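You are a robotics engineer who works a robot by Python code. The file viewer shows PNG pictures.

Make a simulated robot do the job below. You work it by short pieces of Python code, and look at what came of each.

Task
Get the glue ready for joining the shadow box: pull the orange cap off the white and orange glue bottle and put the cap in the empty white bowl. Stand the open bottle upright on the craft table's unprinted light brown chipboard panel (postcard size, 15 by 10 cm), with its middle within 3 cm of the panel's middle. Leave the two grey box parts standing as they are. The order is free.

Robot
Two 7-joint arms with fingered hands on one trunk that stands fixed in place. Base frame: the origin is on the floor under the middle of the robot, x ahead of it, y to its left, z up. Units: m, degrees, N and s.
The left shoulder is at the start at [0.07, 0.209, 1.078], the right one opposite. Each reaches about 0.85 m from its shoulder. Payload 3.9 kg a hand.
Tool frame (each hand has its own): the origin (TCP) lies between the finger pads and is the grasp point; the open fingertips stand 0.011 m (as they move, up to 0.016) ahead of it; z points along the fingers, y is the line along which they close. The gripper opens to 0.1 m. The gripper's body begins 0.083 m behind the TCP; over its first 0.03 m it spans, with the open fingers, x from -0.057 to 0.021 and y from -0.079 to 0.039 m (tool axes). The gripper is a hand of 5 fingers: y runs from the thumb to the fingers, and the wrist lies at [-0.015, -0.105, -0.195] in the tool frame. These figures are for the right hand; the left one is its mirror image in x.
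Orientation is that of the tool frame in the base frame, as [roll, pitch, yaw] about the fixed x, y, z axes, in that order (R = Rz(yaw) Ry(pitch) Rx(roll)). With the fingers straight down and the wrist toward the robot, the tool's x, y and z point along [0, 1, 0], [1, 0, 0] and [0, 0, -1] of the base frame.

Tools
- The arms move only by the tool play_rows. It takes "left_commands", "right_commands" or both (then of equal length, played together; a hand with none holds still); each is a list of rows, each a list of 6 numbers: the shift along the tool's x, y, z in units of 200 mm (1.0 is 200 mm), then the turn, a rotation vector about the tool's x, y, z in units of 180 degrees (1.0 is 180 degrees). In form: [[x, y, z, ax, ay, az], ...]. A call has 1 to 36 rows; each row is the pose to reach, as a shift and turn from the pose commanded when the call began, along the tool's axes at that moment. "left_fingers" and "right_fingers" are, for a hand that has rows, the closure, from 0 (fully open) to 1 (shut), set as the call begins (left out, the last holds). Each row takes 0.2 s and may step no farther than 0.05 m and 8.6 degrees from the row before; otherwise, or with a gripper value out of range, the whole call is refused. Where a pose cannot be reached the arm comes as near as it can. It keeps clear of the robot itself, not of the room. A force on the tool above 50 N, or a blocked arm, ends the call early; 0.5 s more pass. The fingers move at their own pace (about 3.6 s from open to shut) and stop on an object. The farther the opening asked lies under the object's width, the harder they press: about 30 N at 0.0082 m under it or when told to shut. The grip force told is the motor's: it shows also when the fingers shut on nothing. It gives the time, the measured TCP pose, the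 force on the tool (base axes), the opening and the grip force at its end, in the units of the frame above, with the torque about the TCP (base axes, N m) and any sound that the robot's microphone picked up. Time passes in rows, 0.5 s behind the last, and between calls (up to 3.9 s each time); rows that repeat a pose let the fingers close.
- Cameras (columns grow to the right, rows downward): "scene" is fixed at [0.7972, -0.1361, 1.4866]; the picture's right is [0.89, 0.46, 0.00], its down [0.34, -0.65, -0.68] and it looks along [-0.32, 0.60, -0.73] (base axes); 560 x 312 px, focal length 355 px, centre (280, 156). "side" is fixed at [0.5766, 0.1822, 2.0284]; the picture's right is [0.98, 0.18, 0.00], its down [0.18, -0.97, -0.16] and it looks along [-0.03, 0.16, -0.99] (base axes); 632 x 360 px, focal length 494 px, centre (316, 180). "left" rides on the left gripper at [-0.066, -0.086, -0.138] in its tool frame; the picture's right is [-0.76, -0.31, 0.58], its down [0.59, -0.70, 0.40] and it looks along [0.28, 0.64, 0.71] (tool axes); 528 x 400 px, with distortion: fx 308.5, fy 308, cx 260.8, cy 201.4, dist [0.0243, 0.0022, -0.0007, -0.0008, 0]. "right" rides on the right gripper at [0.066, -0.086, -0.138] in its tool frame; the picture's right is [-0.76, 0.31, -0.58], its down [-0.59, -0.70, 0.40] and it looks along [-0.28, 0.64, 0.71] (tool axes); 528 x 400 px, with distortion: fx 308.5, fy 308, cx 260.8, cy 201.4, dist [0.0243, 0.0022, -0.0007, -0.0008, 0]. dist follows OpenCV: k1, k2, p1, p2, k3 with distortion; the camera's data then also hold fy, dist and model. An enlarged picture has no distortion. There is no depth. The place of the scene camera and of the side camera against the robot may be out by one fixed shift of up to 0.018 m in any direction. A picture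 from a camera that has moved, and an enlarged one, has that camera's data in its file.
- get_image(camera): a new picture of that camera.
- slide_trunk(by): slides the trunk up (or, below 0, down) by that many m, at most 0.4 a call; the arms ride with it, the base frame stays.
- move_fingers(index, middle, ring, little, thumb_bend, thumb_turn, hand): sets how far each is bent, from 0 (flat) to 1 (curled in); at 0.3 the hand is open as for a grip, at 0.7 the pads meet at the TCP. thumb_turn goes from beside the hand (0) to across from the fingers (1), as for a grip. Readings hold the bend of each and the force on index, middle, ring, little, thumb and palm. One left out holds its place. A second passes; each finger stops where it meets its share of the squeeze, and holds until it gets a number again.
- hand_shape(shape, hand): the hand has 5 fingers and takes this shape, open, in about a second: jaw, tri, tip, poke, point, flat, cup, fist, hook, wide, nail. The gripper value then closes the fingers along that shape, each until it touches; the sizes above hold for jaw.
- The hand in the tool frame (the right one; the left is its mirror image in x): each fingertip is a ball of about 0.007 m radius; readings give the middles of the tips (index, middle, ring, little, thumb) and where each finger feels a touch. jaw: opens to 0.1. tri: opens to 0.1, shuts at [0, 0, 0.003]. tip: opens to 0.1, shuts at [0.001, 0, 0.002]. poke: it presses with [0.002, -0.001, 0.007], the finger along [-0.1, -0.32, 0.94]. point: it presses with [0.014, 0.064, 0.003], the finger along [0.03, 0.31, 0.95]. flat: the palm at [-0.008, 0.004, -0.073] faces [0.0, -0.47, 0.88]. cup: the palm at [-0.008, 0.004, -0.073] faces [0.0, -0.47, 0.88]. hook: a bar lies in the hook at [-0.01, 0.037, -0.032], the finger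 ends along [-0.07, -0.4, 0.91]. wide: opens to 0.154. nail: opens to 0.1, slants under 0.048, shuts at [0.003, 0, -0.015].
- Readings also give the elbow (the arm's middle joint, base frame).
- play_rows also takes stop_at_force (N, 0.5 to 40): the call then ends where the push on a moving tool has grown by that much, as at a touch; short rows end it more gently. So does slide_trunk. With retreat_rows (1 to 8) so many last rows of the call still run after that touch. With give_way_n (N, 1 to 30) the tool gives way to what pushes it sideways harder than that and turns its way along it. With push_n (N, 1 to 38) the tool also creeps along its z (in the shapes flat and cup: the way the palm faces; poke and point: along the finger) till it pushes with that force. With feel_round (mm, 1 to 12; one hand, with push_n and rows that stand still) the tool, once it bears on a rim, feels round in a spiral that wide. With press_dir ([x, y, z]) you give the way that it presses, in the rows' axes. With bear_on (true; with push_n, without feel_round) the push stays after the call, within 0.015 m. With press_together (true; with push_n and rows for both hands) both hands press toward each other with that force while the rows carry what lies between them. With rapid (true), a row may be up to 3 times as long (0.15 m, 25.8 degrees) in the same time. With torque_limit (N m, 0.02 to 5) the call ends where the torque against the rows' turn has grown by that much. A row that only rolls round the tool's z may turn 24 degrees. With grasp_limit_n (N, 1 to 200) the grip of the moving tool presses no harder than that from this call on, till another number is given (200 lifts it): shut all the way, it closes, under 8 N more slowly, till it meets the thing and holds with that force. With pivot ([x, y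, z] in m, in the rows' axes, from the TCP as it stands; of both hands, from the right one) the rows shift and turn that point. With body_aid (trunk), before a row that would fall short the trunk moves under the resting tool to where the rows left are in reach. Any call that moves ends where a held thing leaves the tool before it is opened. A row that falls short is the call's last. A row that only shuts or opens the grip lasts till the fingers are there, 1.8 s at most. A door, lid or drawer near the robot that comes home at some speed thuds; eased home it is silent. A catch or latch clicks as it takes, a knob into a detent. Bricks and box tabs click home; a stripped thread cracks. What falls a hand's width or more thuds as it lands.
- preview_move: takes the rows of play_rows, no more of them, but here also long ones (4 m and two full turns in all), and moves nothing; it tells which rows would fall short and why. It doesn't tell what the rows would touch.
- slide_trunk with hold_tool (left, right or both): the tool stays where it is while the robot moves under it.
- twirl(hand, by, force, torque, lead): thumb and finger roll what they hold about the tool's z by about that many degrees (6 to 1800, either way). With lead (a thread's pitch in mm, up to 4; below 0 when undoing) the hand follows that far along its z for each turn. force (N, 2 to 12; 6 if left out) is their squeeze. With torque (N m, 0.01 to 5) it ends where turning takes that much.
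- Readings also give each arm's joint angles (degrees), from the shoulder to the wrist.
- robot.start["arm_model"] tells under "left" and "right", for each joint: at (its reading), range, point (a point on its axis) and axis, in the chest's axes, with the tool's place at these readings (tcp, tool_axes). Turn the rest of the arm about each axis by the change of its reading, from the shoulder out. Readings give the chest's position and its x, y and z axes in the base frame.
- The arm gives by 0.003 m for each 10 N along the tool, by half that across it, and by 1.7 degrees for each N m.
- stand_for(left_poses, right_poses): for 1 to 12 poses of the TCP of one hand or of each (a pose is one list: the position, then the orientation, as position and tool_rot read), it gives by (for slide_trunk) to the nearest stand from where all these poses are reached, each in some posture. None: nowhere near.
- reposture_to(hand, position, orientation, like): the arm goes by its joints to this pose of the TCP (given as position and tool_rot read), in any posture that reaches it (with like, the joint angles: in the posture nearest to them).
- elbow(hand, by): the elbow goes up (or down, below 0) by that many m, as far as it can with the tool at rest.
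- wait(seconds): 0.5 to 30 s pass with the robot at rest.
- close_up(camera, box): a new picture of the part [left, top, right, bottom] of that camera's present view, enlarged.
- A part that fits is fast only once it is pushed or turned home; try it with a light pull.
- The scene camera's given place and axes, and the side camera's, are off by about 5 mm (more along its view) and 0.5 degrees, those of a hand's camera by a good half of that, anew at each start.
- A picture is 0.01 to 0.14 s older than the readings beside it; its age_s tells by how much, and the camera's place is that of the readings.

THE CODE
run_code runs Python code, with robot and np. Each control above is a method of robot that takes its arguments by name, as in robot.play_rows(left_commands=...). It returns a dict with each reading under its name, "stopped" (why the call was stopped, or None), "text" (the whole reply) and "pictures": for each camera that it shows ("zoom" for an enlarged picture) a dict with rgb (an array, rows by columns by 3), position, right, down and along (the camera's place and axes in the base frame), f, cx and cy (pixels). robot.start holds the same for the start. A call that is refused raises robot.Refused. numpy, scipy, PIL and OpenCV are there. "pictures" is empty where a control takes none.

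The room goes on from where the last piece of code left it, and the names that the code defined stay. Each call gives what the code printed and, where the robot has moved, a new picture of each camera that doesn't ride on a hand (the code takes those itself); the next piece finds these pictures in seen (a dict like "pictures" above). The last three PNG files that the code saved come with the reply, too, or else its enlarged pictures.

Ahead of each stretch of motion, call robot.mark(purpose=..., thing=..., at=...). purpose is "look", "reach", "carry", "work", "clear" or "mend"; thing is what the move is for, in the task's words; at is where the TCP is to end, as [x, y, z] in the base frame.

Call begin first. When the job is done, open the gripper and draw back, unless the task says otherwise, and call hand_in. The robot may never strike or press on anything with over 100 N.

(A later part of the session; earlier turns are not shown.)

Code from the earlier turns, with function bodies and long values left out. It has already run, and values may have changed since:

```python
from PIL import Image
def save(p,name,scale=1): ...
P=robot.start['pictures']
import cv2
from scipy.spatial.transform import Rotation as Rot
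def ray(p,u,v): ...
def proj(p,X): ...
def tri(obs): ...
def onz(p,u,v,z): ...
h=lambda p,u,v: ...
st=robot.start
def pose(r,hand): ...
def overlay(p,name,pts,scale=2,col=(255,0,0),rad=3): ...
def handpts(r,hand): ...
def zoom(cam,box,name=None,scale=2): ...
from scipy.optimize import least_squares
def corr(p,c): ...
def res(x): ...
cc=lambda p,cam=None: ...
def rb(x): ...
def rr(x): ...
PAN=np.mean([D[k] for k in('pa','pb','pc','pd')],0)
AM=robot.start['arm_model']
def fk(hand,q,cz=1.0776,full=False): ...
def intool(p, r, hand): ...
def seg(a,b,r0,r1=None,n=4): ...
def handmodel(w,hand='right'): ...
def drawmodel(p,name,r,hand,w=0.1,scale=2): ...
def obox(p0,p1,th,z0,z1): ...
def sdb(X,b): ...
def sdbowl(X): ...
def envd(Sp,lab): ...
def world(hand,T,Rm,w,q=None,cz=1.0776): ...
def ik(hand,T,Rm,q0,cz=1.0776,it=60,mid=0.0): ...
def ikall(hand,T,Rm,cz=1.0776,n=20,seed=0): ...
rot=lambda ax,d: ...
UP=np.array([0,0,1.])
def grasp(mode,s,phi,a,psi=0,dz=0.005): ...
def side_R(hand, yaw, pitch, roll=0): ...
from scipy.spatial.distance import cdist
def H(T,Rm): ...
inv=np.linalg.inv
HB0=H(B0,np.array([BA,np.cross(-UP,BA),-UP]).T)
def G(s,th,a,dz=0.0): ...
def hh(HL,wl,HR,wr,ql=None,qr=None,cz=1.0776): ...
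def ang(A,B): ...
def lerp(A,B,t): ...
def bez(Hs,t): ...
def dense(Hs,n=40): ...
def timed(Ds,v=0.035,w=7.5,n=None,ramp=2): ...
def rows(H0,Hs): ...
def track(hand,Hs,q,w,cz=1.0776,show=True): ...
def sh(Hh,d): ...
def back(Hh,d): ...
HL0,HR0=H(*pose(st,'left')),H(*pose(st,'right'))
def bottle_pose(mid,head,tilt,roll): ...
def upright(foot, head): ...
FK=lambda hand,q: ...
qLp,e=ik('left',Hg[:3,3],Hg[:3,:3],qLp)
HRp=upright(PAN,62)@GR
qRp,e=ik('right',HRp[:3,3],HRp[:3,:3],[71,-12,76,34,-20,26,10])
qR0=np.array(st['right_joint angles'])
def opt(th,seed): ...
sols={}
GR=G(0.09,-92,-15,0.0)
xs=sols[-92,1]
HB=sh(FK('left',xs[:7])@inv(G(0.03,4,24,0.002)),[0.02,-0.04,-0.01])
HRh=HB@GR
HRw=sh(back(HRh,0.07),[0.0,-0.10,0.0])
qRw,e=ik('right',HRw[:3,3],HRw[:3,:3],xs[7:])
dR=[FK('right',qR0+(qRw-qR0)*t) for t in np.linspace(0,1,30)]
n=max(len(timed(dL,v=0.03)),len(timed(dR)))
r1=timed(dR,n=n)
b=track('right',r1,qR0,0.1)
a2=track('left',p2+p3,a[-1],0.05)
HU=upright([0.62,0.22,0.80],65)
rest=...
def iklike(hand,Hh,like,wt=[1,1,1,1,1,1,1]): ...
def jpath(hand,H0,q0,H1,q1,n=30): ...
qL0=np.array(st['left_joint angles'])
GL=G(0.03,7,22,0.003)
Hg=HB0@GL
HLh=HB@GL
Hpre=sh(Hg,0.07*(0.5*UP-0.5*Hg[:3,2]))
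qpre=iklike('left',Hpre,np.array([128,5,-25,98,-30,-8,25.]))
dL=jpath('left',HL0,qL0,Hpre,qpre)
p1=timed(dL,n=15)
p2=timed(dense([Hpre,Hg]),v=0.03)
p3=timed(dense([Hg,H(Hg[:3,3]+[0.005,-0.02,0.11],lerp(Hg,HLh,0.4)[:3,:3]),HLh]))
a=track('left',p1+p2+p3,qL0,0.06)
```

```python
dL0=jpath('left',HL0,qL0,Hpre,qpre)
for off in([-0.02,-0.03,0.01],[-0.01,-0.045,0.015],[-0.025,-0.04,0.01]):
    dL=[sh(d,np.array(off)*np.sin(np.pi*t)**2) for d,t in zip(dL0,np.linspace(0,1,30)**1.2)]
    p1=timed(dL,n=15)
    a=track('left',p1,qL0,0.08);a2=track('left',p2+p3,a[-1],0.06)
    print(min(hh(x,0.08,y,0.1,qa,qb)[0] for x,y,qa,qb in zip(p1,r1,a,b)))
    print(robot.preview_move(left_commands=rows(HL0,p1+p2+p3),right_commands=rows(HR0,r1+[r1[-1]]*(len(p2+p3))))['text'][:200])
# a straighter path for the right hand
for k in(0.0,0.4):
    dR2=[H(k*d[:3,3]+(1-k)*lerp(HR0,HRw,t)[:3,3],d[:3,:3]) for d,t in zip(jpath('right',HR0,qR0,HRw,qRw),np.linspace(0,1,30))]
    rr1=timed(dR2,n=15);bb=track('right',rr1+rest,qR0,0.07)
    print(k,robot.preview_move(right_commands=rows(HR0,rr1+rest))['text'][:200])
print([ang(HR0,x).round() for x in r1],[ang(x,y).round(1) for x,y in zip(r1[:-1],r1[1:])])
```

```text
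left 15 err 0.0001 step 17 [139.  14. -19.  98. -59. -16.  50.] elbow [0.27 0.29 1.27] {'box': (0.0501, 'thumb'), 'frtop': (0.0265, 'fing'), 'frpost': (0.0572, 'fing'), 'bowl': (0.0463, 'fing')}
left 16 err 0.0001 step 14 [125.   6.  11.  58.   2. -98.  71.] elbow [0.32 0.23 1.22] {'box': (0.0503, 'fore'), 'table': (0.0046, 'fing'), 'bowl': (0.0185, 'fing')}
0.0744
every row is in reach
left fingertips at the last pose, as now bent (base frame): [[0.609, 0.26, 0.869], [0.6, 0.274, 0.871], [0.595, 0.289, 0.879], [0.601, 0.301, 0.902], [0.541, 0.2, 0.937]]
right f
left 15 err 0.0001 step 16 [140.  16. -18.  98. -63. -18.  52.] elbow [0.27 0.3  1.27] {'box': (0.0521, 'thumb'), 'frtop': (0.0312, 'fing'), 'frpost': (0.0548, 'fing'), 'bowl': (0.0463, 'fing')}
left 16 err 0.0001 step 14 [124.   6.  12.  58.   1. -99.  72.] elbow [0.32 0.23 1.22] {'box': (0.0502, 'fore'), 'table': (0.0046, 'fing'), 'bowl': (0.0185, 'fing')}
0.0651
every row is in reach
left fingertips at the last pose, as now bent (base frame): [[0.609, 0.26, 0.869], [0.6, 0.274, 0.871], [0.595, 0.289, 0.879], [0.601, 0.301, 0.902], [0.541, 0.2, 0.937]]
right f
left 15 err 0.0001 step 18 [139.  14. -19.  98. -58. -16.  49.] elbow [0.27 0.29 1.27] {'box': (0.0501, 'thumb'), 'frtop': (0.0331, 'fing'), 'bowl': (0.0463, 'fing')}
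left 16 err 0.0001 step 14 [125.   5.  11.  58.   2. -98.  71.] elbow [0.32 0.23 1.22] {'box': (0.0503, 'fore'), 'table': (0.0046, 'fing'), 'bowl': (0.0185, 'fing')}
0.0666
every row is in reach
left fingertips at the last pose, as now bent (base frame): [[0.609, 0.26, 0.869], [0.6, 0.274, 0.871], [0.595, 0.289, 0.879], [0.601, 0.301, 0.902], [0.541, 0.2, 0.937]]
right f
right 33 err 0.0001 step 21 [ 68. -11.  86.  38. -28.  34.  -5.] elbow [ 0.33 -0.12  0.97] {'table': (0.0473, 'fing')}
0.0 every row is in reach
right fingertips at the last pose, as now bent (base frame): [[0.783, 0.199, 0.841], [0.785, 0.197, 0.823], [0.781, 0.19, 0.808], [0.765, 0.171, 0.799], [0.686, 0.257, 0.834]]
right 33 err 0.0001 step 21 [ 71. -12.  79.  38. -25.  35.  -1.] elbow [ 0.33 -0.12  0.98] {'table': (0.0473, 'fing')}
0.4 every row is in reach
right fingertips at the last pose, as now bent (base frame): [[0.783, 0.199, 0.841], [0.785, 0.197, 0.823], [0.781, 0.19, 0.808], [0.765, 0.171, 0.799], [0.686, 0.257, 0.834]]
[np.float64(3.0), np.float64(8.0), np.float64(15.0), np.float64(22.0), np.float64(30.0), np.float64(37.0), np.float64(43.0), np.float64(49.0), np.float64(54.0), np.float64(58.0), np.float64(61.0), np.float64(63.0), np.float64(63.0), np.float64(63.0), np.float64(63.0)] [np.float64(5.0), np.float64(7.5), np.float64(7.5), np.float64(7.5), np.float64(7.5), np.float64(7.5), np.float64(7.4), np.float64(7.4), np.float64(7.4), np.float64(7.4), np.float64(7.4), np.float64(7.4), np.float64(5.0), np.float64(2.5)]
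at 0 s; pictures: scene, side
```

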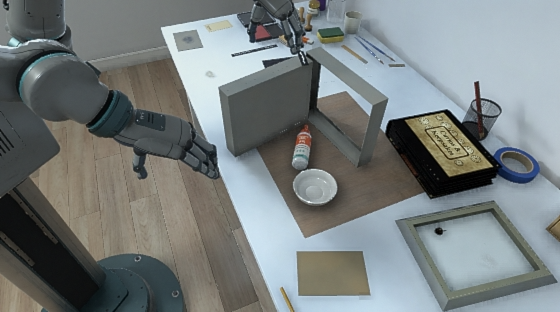

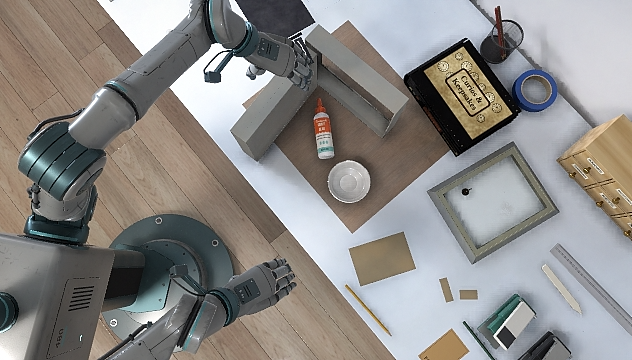

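```python
JR=jpath('right',HR0,qR0,HRw,qRw)
for k in(0.0,0.25,0.5,0.75):
    dR2=[H(lerp(HR0,HRw,t)[:3,3],lerp(lerp(HR0,HRw,t),d,k)[:3,:3]) for d,t in zip(JR,np.linspace(0,1,30))]
    rr1=timed(dR2,n=15);bb=track('right',rr1,qR0,0.07)
    print(k,robot.preview_move(right_commands=rows(HR0,rr1+rest))['text'][:100],min(hh(x,0.08,y,0.1,qa,qb)[0] for x,y,qa,qb in zip(p1,rr1,a,bb)))
```

```text
right 15 err 0.0001 step 47 [ 116.    3.   47.  123. -157. -109.  170.] elbow [ 0.34 -0.2   1.19] {}
0.0 right hand would fall short: row 23, 24, 25, 26, 27, 28, 29, 30, 31, 32, 33 (row 23: joint 5, 7 at i 0.1394
right 15 err 0.0001 step 17 [139. -23.  37. 123. -26. 110. -51.] elbow [ 0.26 -0.08  1.26] {}
0.25 right hand would fall short: row 23, 24, 25, 26, 27, 28, 29, 30, 31, 32, 33 (row 23: joint 5, 7 at i 0.1376
right 15 err 0.0001 step 13 [139. -23.  37. 123. -26. 110. -51.] elbow [ 0.26 -0.08  1.26] {}
0.5 every row is in reach
right fingertips at the last pose, as now bent (base frame): [[0.783, 0.199, 0 0.1394
right 15 err 0.0001 step 14 [132. -15.  39. 123. -33. 111. -61.] elbow [ 0.29 -0.12  1.24] {}
0.75 every row is in reach
right fingertips at the last pose, as now bent (base frame): [[0.783, 0.199, 0 0.1394
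at 0 s; pictures: scene, side
```

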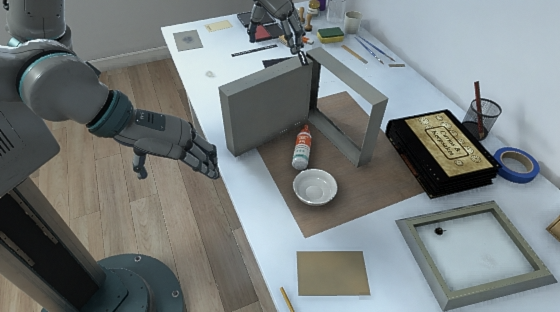

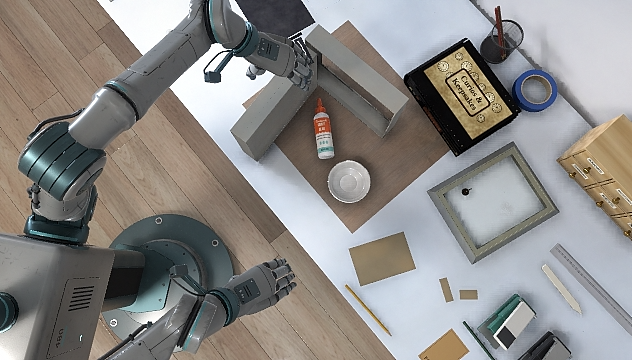

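```python
CMD={'left':HL0.copy(),'right':HR0.copy()}
last=st
def play(l=None,r=None,lf=None,rf=None,**kw):
    global last
    if l is not None:
        kw['left_commands']=rows(CMD['left'],l)
        if lf is not None: kw['left_fingers']=lf
    if r is not None:
        kw['right_commands']=rows(CMD['right'],r)
        if rf is not None: kw['right_fingers']=rf
    o=robot.play_rows(**kw);last=o
    for hd,pp in(('left',l),('right',r)):
        if pp is not None:
            M=H(*pose(o,hd));print(hd,'off by',((M[:3,3]-pp[-1][:3,3])*1000).round(1),'mm',round(ang(M,pp[-1]),2),'deg')
            CMD[hd]=M if o['stopped'] else pp[-1].copy()
    print(o['stopped']);print(o['text']);return o
def img(cam):
    p=robot.get_image(camera=cam)['pictures'][cam];p['cam']=cam;return p
def zoom(cam,box,name=None,scale=2):
    p=robot.close_up(camera=cam,box=[int(round(b)) for b in box])['pictures']['zoom'];p['cam']=cam
    if name: save(p,name,scale)
    return p
PROF=[(0.0,0.017),(0.004,0.0205),(0.055,0.0205),(0.107,0.0205),(0.1195,0.0138),(0.134,0.0135),(0.140,0.0077),(0.144,0.0067),(0.162,0.005)]
def drawb(p,HB,name,scale=2,extra=[],prof=None):
    q=cc(p);im=cv2.resize(p['rgb'].astype(np.uint8),None,fx=scale,fy=scale,interpolation=cv2.INTER_CUBIC)
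    ax=HB[:3,0];n=np.cross(ax,HB[:3,3]-q['position']);n/=np.linalg.norm(n)
    for s_,r_ in (prof or PROF):
        for sg in(-1,0,1):
            u,v=proj(q,HB[:3,3]+ax*s_+sg*r_*n)*scale;cv2.circle(im,(int(round(u)),int(round(v))),2,(0,255,0) if sg else (0,0,255),-1)
    for X in extra:
        u,v=proj(q,X)*scale;cv2.circle(im,(int(round(u)),int(round(v))),3,(255,255,0),-1)
    Image.fromarray(im).save(name)
p1=timed(dL,n=17);rr1=timed(dR2,n=17)
robot.mark(purpose='reach',thing='glue bottle',at=Hg[:3,3].round(3).tolist())
o=play(p1,rr1,0.38,0.28)
IL=img('left');drawb(IL,HB0,'a.png',extra=handpts(o,'left')[:5])
```

```text
left off by [-0.5  1.8 -1.8] mm 0.14 deg
right off by [-0.2 -0.4 -1.1] mm 0.2 deg
None
time: 3.9
left_position: [0.5449, 0.4746, 0.83]
left_tool_rot: [-172.4, -21.9, 105.0]
left_wrist_force: [-0.2, 0.1, 0.6]
left_torque: [0.0, 0.04, 0.0]
left_grip_width: 0.0639
left_finger_force: 0.0
left_shape: jaw
left_bend: [0.44, 0.45, 0.45, 0.46, 0.45, 1.0]
left_finger forces: [0.1, 0.1, 0.0, 0.0, 0.1, 0.0]
left_fingertips: [[-0.0057, 0.0377, 0.0047], [0.0106, 0.0382, 0.0034], [0.0265, 0.0395, 0.0004], [0.0428, 0.0391, -0.0138], [0.0003, -0.039, 0.0028]]
left_joint angles: [139.8, 15.3, -18.3, 98.0, -62.8, -17.4, 52.3]
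left_elbow: [0.2689, 0.2924, 1.2682]
right_position: [0.4784, 0.1466, 0.9369]
right_tool_rot: [117.5, 4.1, 119.7]
right_wrist_force: [0.6, -0.3, 0.7]
right_torque: [0.0, -0.02, 0.01]
right_grip_width: 0.0708
right_finger_force: 0.0
right_shape: jaw
right_bend: [0.41, 0.41, 0.41, 0.42, 0.42, 0.99]
right_finger forces: [0.0, 0.1, 0.0, 0.0, 0.0, 0.0]
right_fingertips: [[0.006, 0.0431, 0.0035], [-0.0106, 0.0426, 0.0043], [-0.027, 0.0429, -0.0002], [-0.0433, 0.0421, -0.016], [-0.0007, -0.0438, 0.0029]]
right_joint angles: [129.1, -11.4, 40.1, 123.2, -36.0, 111.1, -64.4]
right_elbow: [0.299, -0.1329, 1.2336]
left joints allow a turn about the tool's z of: [110.0, -120.0]
right joints allow a turn about the tool's z of: [320.0, -80.0]
trunk travel left (down, up): [-0.719, 0.121]
chest position: [-0.0003, -0.0002, 1.0776]
chest axes: [[1.0, 0.0, 0.0001], [0.0, 1.0, -0.0001], [-0.0001, 0.0001, 1.0]]
at 4 s; pictures: scene, side, a.png
```

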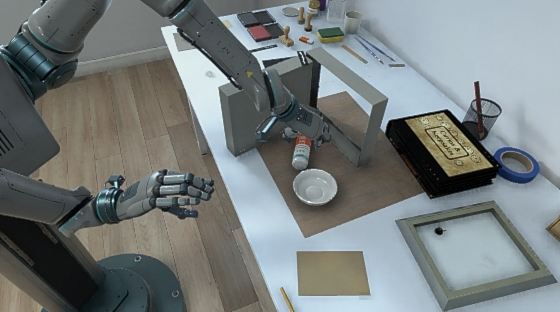

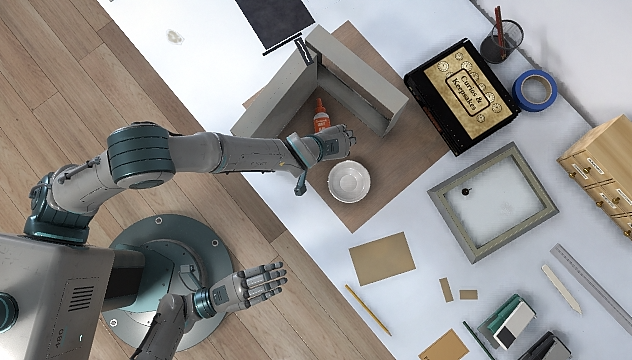

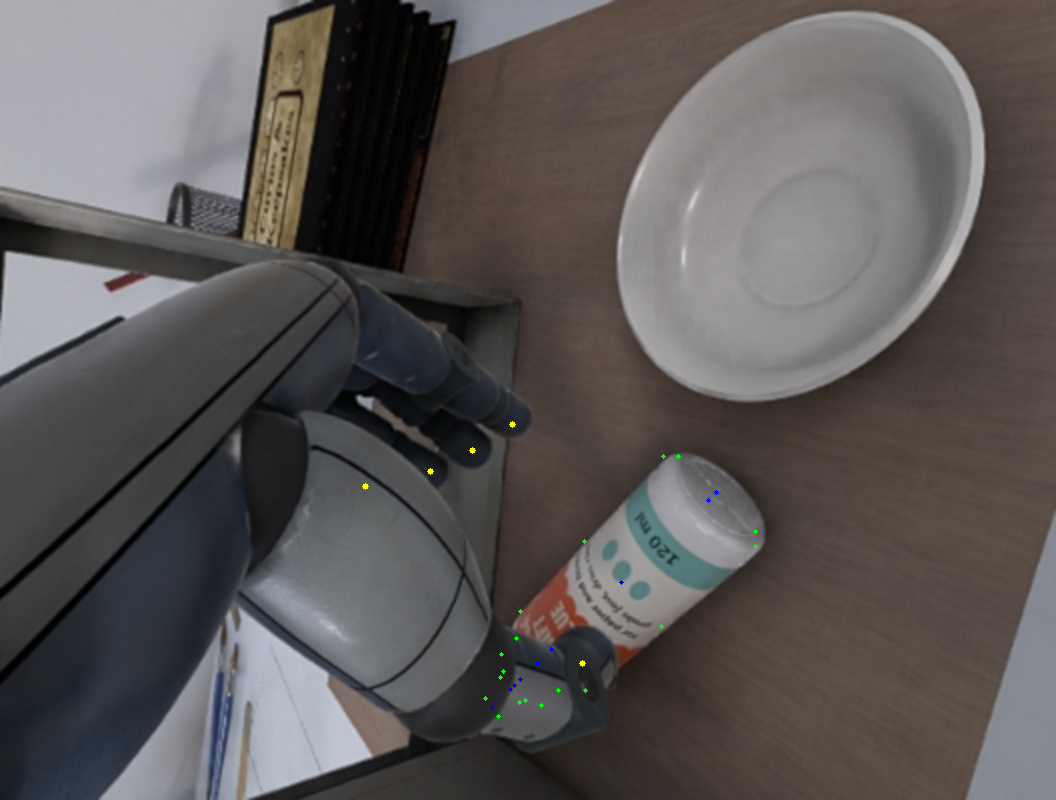

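```python
for hd in CMD: CMD[hd]=lerp(CMD[hd],H(*pose(last,hd)),0.6)
GL=G(0.029,4,21,-0.001);Hg=HB0@GL
p2=timed(dense([CMD['left'],Hg]),v=0.018)
track('left',p2,last['left_joint angles'],0.064)
o=play(p2)
tips=handpts(o,'left')[:5];print([(inv(HB0)@np.r_[t,1])[:3].round(4) for t in tips])
if not o['stopped'] and np.linalg.norm(o['left_wrist_force'])<4:
    o=play([Hg]*4,lf=0.70,grasp_limit_n=20)
IL=img('left');drawb(IL,HB0,'a.png',extra=handpts(o,'left')[:5])
```

```text
left 6 err 0.0000 step 9 [119.  -4. -35.  97. -62.  13.  62.] elbow [0.33 0.21 1.2 ] {'box': (0.0428, 'fore'), 'table': (0.0029, 'fing'), 'bowl': (0.019, 'fing')}
left off by [-1.1 -1.1  0.9] mm 0.26 deg
None
time: 5.5
left_position: [0.536, 0.4833, 0.7618]
left_tool_rot: [-175.5, -21.1, 106.3]
left_wrist_force: [0.2, -1.2, -0.2]
left_torque: [0.01, 0.04, 0.0]
left_grip_width: 0.0639
left_finger_force: 0.1
left_shape: jaw
left_bend: [0.44, 0.45, 0.45, 0.46, 0.45, 1.0]
left_finger forces: [0.1, 0.1, 0.0, 0.0, 0.1, 0.0]
left_fingertips: [[-0.0057, 0.0377, 0.0047], [0.0106, 0.0382, 0.0034], [0.0265, 0.0395, 0.0004], [0.0428, 0.0391, -0.0138], [0.0003, -0.039, 0.0028]]
left_joint angles: [119.0, -4.4, -35.6, 97.7, -62.8, 12.6, 62.8]
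left_elbow: [0.3358, 0.2018, 1.1954]
right_position: [0.4786, 0.1465, 0.9374]
right_tool_rot: [117.6, 4.1, 119.9]
right_wrist_force: [-0.6, -0.2, 0.5]
right_torque: [0.01, 0.01, -0.02]
right_grip_width: 0.0708
right_finger_force: 0.1
right_shape: jaw
right_bend: [0.41, 0.41, 0.41, 0.42, 0.42, 0.99]
right_finger forces: [0.0, 0.1, 0.0, 0.1, 0.0, 0.0]
right_fingertips: [[0.006, 0.0431, 0.0035], [-0.0106, 0.0426, 0.0043], [-0.027, 0.0429, -0.0002], [-0.0433, 0.0421, -0.016], [-0.0007, -0.0438, 0.0029]]
right_joint angles: [129.2, -11.3, 40.1, 123.2, -35.9, 110.9, -64.4]
right_elbow: [0.2972, -0.1314, 1.2342]
left joints allow a turn about the tool's z of: [110.0, -130.0]
trunk travel left (down, up): [-0.719, 0.121]
chest position: [-0.0001, -0.0002, 1.0775]
chest axes: [[1.0, 0.0, -0.0001], [0.0, 1.0, -0.0001], [0.0001, 0.0001, 1.0]]
[array([0.025 , 0.0357, 0.0092]), array([0.0397, 0.0367, 0.0022]), array([ 0.0535,  0.0386, -0.0063]), array([ 0.0635,  0.0396, -0.0254]), array([ 0.0299, -0.0405, -0.0003])]
left off by [-1.2 -0.9  0.6] mm 0.26 deg
None
time: 7.4
left_position: [0.5359, 0.4835, 0.7615]
left_tool_rot: [-175.5, -21.1, 106.3]
left_wrist_force: [0.1, -0.1, 0.8]
left_mean force: [0.11, -0.09, 0.07]
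left_torque: [-0.03, 0.01, -0.02]
left_grip_width: 0.0323
left_finger_force: 6.6
left_shape: jaw
left_bend: [0.58, 0.58, 0.6, 0.64, 0.55, 1.0]
left_finger forces: [3.6, 2.7, 0.6, 0.0, 6.6, 0.0]
left_fingertips: [[-0.0068, 0.0212, 0.0036], [0.0117, 0.0219, 0.0036], [0.0277, 0.0201, -0.0003], [0.0423, 0.0179, -0.0117], [0.0003, -0.029, 0.0036]]
left_touch: [[-0.0062, 0.0172, 0.001], [0.0115, 0.0158, 0.0039], [0.0264, 0.0151, 0.0026], -, [-0.0002, -0.0234, 0.0019]]
left_joint angles: [118.9, -4.4, -35.7, 97.7, -62.7, 12.6, 62.7]
left_elbow: [0.3358, 0.2018, 1.1954]
right_position: [0.4786, 0.1465, 0.9371]
right_tool_rot: [117.5, 4.0, 119.9]
right_wrist_force: [0.5, -0.5, -1.1]
right_mean force: [0.14, 0.0, 0.2]
right_torque: [-0.01, -0.02, -0.02]
right_grip_width: 0.0708
right_finger_force: 0.0
right_shape: jaw
right_bend: [0.41, 0.41, 0.41, 0.42, 0.42, 0.99]
right_finger forces: [0.0, 0.0, 0.1, 0.0, 0.0, 0.0]
right_fingertips: [[0.006, 0.0431, 0.0035], [-0.0106, 0.0426, 0.0043], [-0.027, 0.0429, -0.0002], [-0.0433, 0.0421, -0.016], [-0.0007, -0.0438, 0.0029]]
right_joint angles: [129.2, -11.3, 40.1, 123.2, -35.9, 111.0, -64.4]
right_elbow: [0.2972, -0.1314, 1.2342]
left joints allow a turn about the tool's z of: [110.0, -130.0]
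trunk travel left (down, up): [-0.719, 0.121]
chest position: [-0.0001, -0.0003, 1.0774]
chest axes: [[1.0, 0.0, -0.0001], [0.0, 1.0, 0.0], [0.0001, 0.0, 1.0]]
at 7 s; pictures: scene, side, a.png
```

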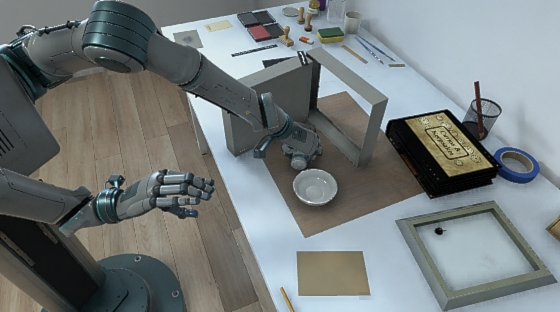

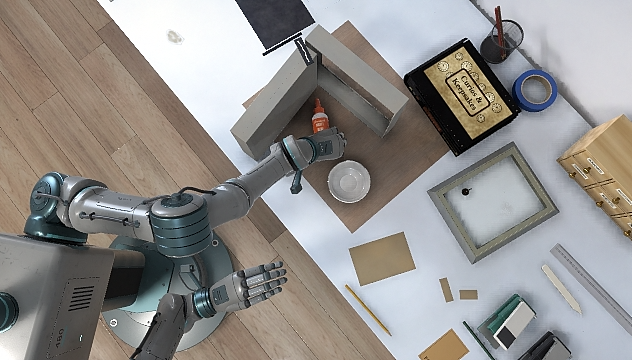

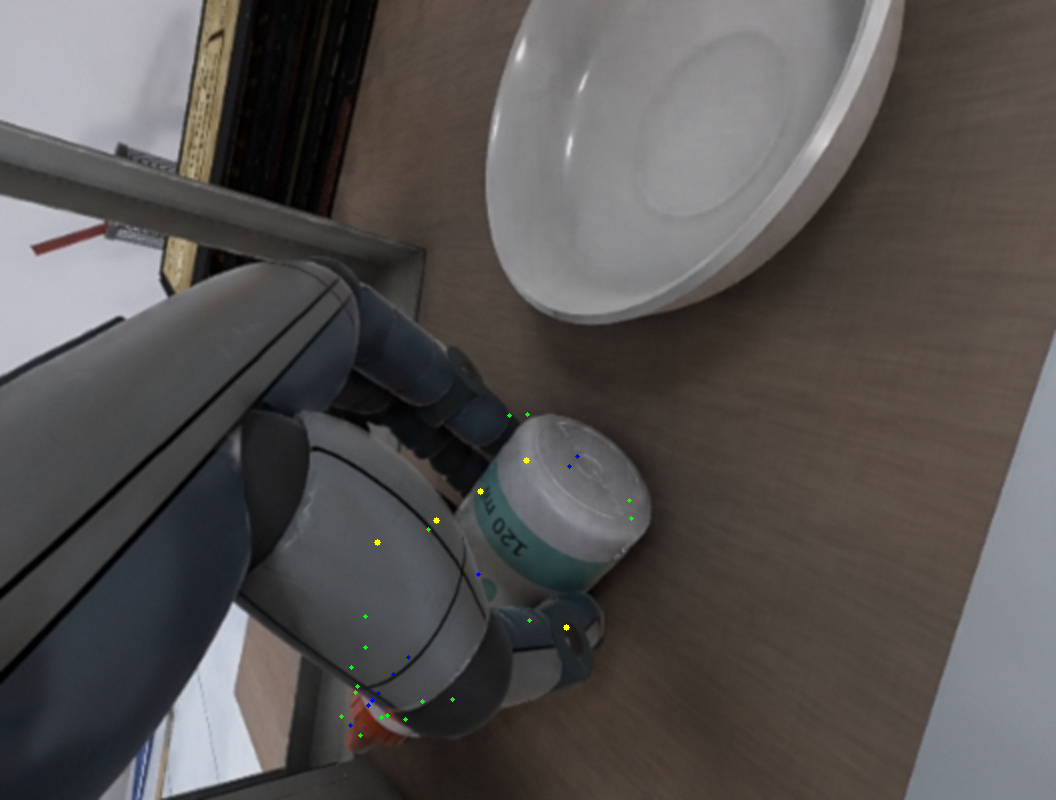

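```python
HLh=HB@GL
for k in(0.3,0.5,0.7):
    p3=timed(dense([Hg,H(Hg[:3,3]+[0.005,-0.015,0.12],lerp(Hg,HLh,k)[:3,:3]),HLh]),v=0.028,w=6)
    a=track('left',p3,last['left_joint angles'],0.04)
    print([ (x@inv(GL)@[0.162,0,0,1])[:3].round(3) for x in p3[:6]], min(min(v[0] for kk,v in envd(np.array([[*(x@inv(GL)@[0.157,0,0,1])[:3],0.006]]),['cap']).items() if kk!='table') for x in p3))
    print(robot.preview_move(left_commands=rows(CMD['left'],p3))['text'][:200])
```

```text
left 14 err 0.0001 step 18 [127.   7.  13.  64.  -4. -94.  73.] elbow [0.32 0.24 1.23] {'box': (0.0473, 'fore'), 'table': (0.0114, 'fing'), 'bowl': (0.0219, 'fing')}
[array([0.495, 0.609, 0.77 ]), array([0.494, 0.603, 0.787]), array([0.491, 0.59 , 0.81 ]), array([0.489, 0.571, 0.829]), array([0.488, 0.549, 0.846]), array([0.486, 0.524, 0.859])] 0.0265
every row is in reach
left fingertips at the last pose, as now bent (base frame): [[0.587, 0.238, 0.886], [0.579, 0.253, 0.891], [0.572, 0.265, 0.901], [0.571, 0.276, 0.916], [0.555, 0.213, 0.917]]
left 14 err 0.0000 step 20 [127.   7.  13.  64.  -4. -94.  73.] elbow [0.32 0.24 1.23] {'box': (0.0483, 'fore'), 'table': (0.0112, 'fing'), 'bowl': (0.0219, 'fing')}
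[array([0.495, 0.609, 0.77 ]), array([0.492, 0.602, 0.786]), array([0.488, 0.588, 0.809]), array([0.485, 0.569, 0.829]), array([0.482, 0.546, 0.846]), array([0.481, 0.521, 0.86 ])] 0.0259
every row is in reach
left fingertips at the last pose, as now bent (base frame): [[0.587, 0.238, 0.886], [0.579, 0.253, 0.891], [0.572, 0.265, 0.901], [0.571, 0.276, 0.916], [0.555, 0.213, 0.917]]
left 14 err 0.0000 step 24 [127.   7.  13.  64.  -4. -94.  74.] elbow [0.32 0.24 1.23] {'box': (0.0489, 'fore'), 'table': (0.0106, 'fing'), 'bowl': (0.0219, 'fing')}
[array([0.494, 0.608, 0.77 ]), array([0.49 , 0.602, 0.785]), array([0.484, 0.587, 0.808]), array([0.48 , 0.567, 0.829]), array([0.478, 0.544, 0.846]), array([0.476, 0.519, 0.86 ])] 0.0245
every row is in reach
left fingertips at the last pose, as now bent (base frame): [[0.587, 0.238, 0.886], [0.579, 0.253, 0.891], [0.572, 0.265, 0.901], [0.571, 0.276, 0.916], [0.555, 0.213, 0.917]]
at 7 s; pictures: scene, side
```

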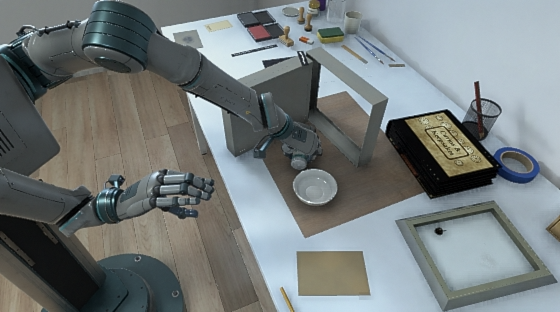

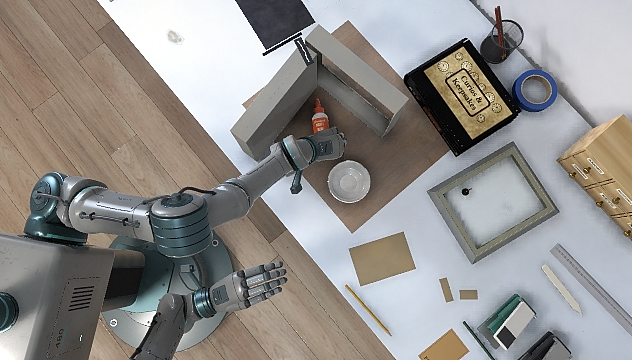

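```python
import re
def play(l=None,r=None,lf=None,rf=None,**kw):
    global last
    if l is not None:
        kw['left_commands']=rows(CMD['left'],l)
        if lf is not None: kw['left_fingers']=lf
    if r is not None:
        kw['right_commands']=rows(CMD['right'],r)
        if rf is not None: kw['right_fingers']=rf
    o=robot.play_rows(**kw);last=o
    for hd,pp in(('left',l),('right',r)):
        if pp is not None:
            M=H(*pose(o,hd));print(hd,'off by',((M[:3,3]-pp[-1][:3,3])*1000).round(1),'mm',round(ang(M,pp[-1]),2),'deg')
            CMD[hd]=M if o['stopped'] else pp[-1].copy()
    print('stopped:',o['stopped']);print('\n'.join(x for x in o['text'].split('\n') if not re.search('chest axes|allow a turn|_shape|trunk travel',x)));return o
o=play([Hg],lf=0.79,grasp_limit_n=20)
IL=img('left');drawb(IL,HB0,'a.png',extra=handpts(o,'left')[:5])
Z=zoom('side',[280,80,380,180]);drawb(Z,HB0,'b.png')
```

```text
left off by [-1.1 -0.5 -0.3] mm 0.26 deg
stopped: None
time: 8.1
left_position: [0.536, 0.4839, 0.7606]
left_tool_rot: [-175.5, -21.1, 106.3]
left_wrist_force: [-0.2, -0.1, -0.6]
left_mean force: [0.04, 0.09, 0.01]
left_torque: [0.02, 0.0, 0.04]
left_grip_width: 0.0305
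left_finger_force: 20.4
left_bend: [0.59, 0.58, 0.6, 0.66, 0.55, 1.0]
left_finger forces: [10.5, 6.6, 1.7, 0.1, 18.6, 0.1]
left_fingertips: [[-0.0068, 0.0212, 0.0036], [0.0117, 0.0219, 0.0036], [0.027, 0.0198, 0.0002], [0.0425, 0.0148, -0.0105], [0.0003, -0.0276, 0.0023]]
left_touch: [[-0.0065, 0.0175, 0.0008], [0.0111, 0.0169, 0.0043], [0.0255, 0.0147, 0.0019], -, [-0.0004, -0.023, 0.0029]]
left_joint angles: [118.8, -4.4, -35.7, 97.6, -62.6, 12.6, 62.7]
left_elbow: [0.3347, 0.2028, 1.1954]
right_position: [0.4785, 0.1465, 0.9371]
right_tool_rot: [117.6, 4.1, 119.7]
right_wrist_force: [0.4, -0.1, -0.6]
right_mean force: [0.13, 0.25, -0.16]
right_torque: [-0.02, 0.01, 0.0]
right_grip_width: 0.0708
right_finger_force: 0.0
right_bend: [0.41, 0.41, 0.41, 0.42, 0.42, 0.99]
right_finger forces: [0.0, 0.0, 0.0, 0.0, 0.0, 0.0]
right_fingertips: [[0.006, 0.0431, 0.0035], [-0.0106, 0.0426, 0.0043], [-0.027, 0.0429, -0.0002], [-0.0433, 0.0421, -0.016], [-0.0007, -0.0438, 0.0029]]
right_joint angles: [129.2, -11.3, 40.1, 123.2, -35.9, 111.0, -64.4]
right_elbow: [0.2972, -0.1314, 1.2342]
chest position: [-0.0002, -0.0003, 1.0774]
at 8 s; pictures: scene, side, a.png, b.png
```

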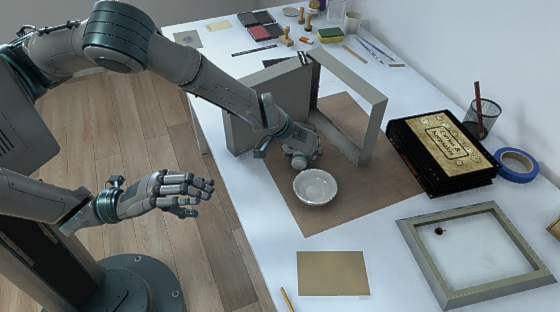

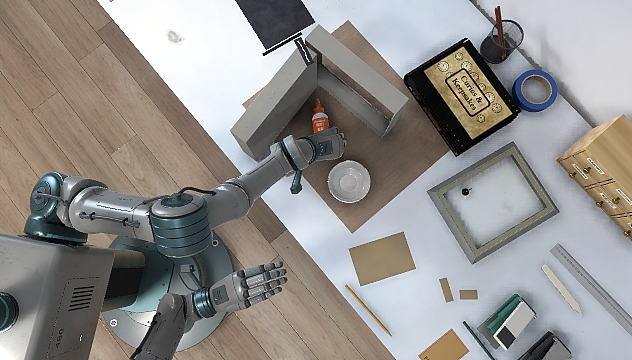

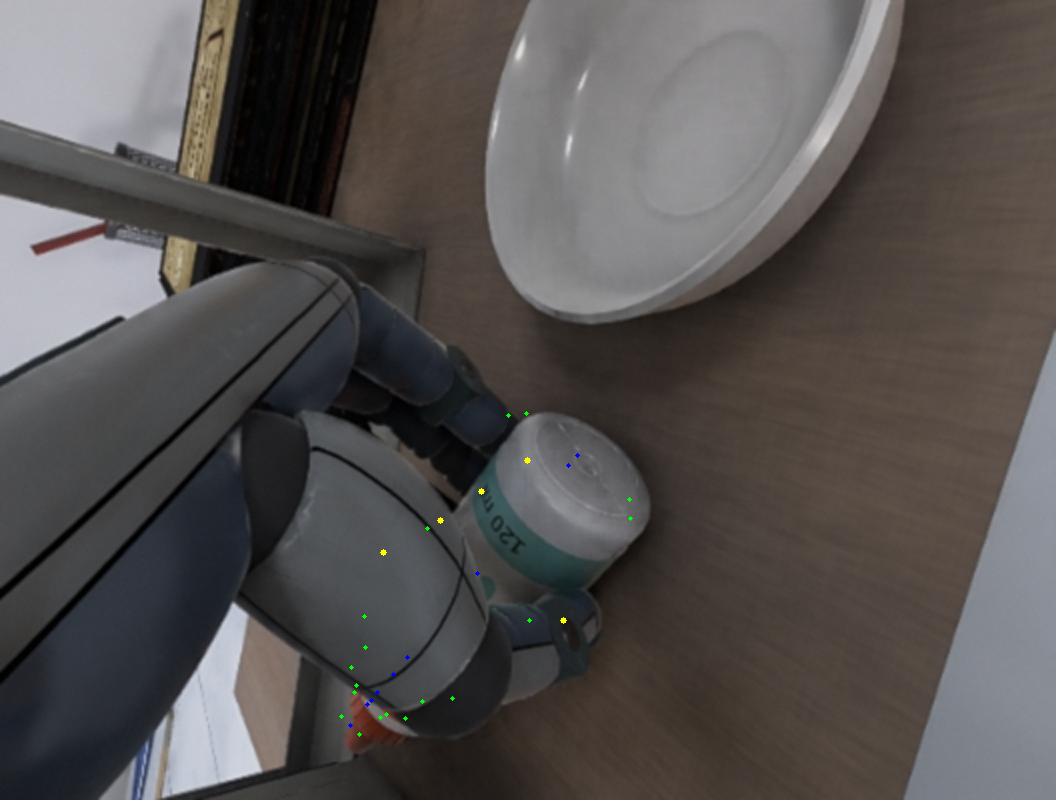

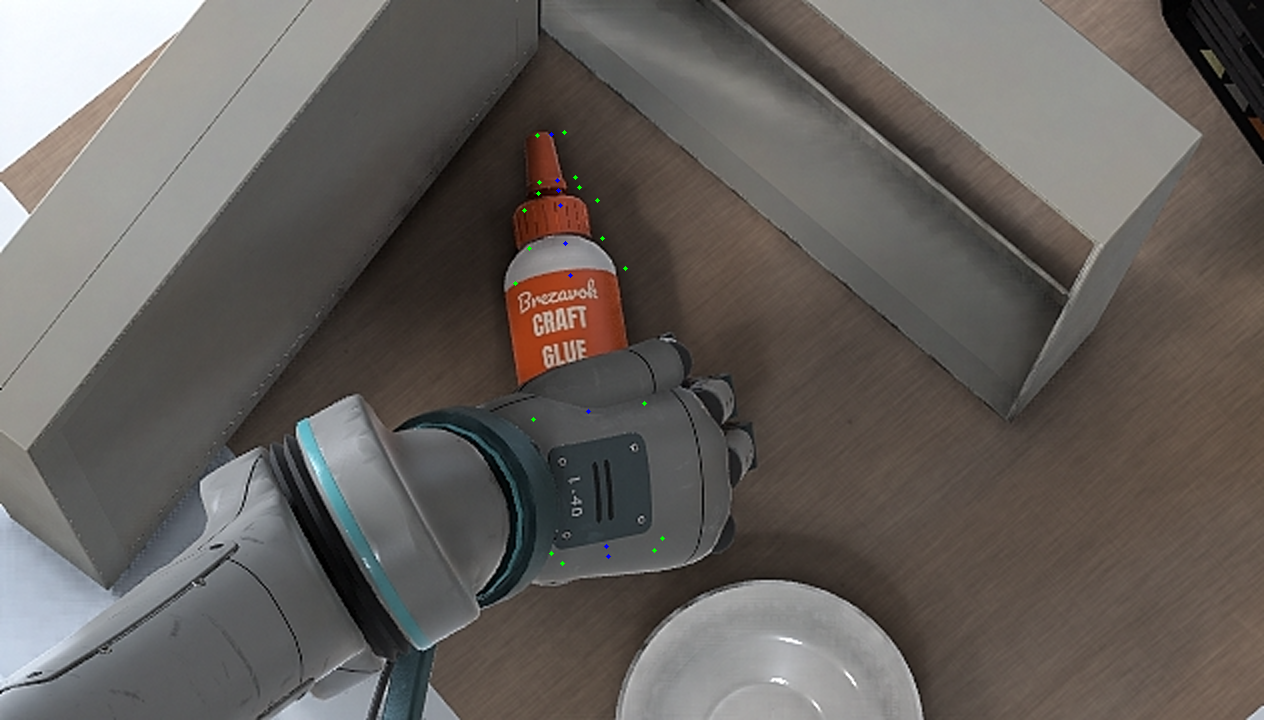

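```python
def bsph(HB): return np.array([[*(HB@[s_,0,0,1])[:3],r_] for s_,r_ in[(0.015,.0205),(0.03,.0205),(0.045,.0205),(0.06,.0205),(0.075,.0205),(0.088,.0205),(0.1,.0205),(0.126,.015),(0.144,.007),(0.157,.0055)]])
def hb(hand,Hh,w,HB):
    a,la=world(hand,Hh[:3,3],Hh[:3,:3],w);b=bsph(HB);d=cdist(a[:,:3],b[:,:3])-a[:,3:]-b[:,3];return round(float(d.min()),4)
p3=timed(dense([Hg,H(Hg[:3,3]+[0.008,-0.015,0.12],lerp(Hg,HLh,0.4)[:3,:3]),HLh]),v=0.025,w=6)
HRh=HB@GR
r3=timed(dense([CMD['right'],back(HRh,0.065)]),n=len(p3))
a=track('left',p3,last['left_joint angles'],0.04);b=track('right',r3,last['right_joint angles'],0.072)
c1=min(hh(x,0.04,y,0.072,qa,qb)[0] for x,y,qa,qb in zip(p3,r3,a,b));c2=min(hb('right',y,0.072,x@inv(GL)) for x,y in zip(p3,r3));print(c1,c2)
pv=robot.preview_move(left_commands=rows(CMD['left'],p3),right_commands=rows(CMD['right'],r3))['text'];print(pv[:200])
if pv.startswith('every') and c1>0.025 and c2>0.025:
    robot.mark(purpose='carry',thing='glue bottle',at=HLh[:3,3].round(3).tolist())
    o=play(p3,r3)
    HBe=H(*pose(o,'left'))@inv(GL)
    IR=img('right');drawb(IR,HBe,'a.png')
    def around(cam,X,hw,hh_):
        u,v=proj(cc(P[cam]),X);return zoom(cam,[u-hw,v-hh_,u+hw,v+hh_])
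    mid=(HBe@[0.08,0,0,1])[:3]
    ZS=around('side',mid,70,45);drawb(ZS,HBe,'b.png');ZC_=around('scene',mid,70,45);drawb(ZC_,HBe,'c.png')
```

```text
left 15 err 0.0000 step 17 [127.   7.  13.  64.  -4. -94.  73.] elbow [0.32 0.24 1.23] {'box': (0.0475, 'fore'), 'table': (0.0107, 'fing'), 'bowl': (0.0216, 'fing')}
right 15 err 0.0001 step 2 [121. -20.  48. 105. -27. 103. -70.] elbow [ 0.31 -0.09  1.2 ] {}
0.0442 0.0424
every row is in reach
left fingertips at the last pose, as now bent (base frame): [[0.587, 0.238, 0.886], [0.579, 0.253, 0.891], [0.573, 0.265, 0.901], [0.57, 0.274, 0.917], [0.557, 0.214, 0.917]]
rig
left off by [-1.5  0.4  1.4] mm 0.23 deg
right off by [-1.2  0.4  1.5] mm 0.18 deg
stopped: None
time: 11.6
left_position: [0.5731, 0.2318, 0.9035]
left_tool_rot: [-143.8, -20.0, 120.8]
left_wrist_force: [0.4, -0.8, -1.1]
left_torque: [-0.05, -0.04, -0.02]
left_grip_width: 0.0293
left_finger_force: 19.8
left_bend: [0.59, 0.59, 0.6, 0.66, 0.55, 1.0]
left_finger forces: [10.4, 7.2, 1.2, 0.1, 18.5, 0.1]
left_fingertips: [[-0.006, 0.0202, 0.0036], [0.01, 0.0214, 0.0044], [0.0271, 0.0186, 0.0008], [0.0425, 0.0148, -0.0105], [0.0003, -0.0276, 0.0023]]
left_touch: [[-0.0061, 0.0166, 0.0012], [0.0097, 0.0171, 0.0042], [0.0253, 0.0139, 0.0017], -, [0.0006, -0.0244, 0.0015]]
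left_joint angles: [127.6, 6.1, 11.3, 64.1, -2.4, -92.8, 72.0]
left_elbow: [0.3148, 0.2337, 1.2306]
right_position: [0.4813, 0.2494, 0.9372]
right_tool_rot: [117.5, 4.0, 119.8]
right_wrist_force: [-0.4, 0.4, -0.5]
right_torque: [0.01, 0.02, -0.03]
right_grip_width: 0.0708
right_finger_force: 0.0
right_bend: [0.41, 0.41, 0.41, 0.42, 0.42, 0.99]
right_finger forces: [0.0, 0.0, 0.0, 0.0, 0.0, 0.1]
right_fingertips: [[0.006, 0.0431, 0.0035], [-0.0106, 0.0426, 0.0043], [-0.027, 0.0429, -0.0002], [-0.0433, 0.0421, -0.016], [-0.0007, -0.0438, 0.0029]]
right_joint angles: [110.8, -12.6, 53.6, 104.8, -35.8, 103.2, -81.1]
right_elbow: [0.3345, -0.1229, 1.1619]
chest position: [-0.0001, -0.0006, 1.0792]
at 12 s; pictures: scene, side, a.png, b.png, c.png
```

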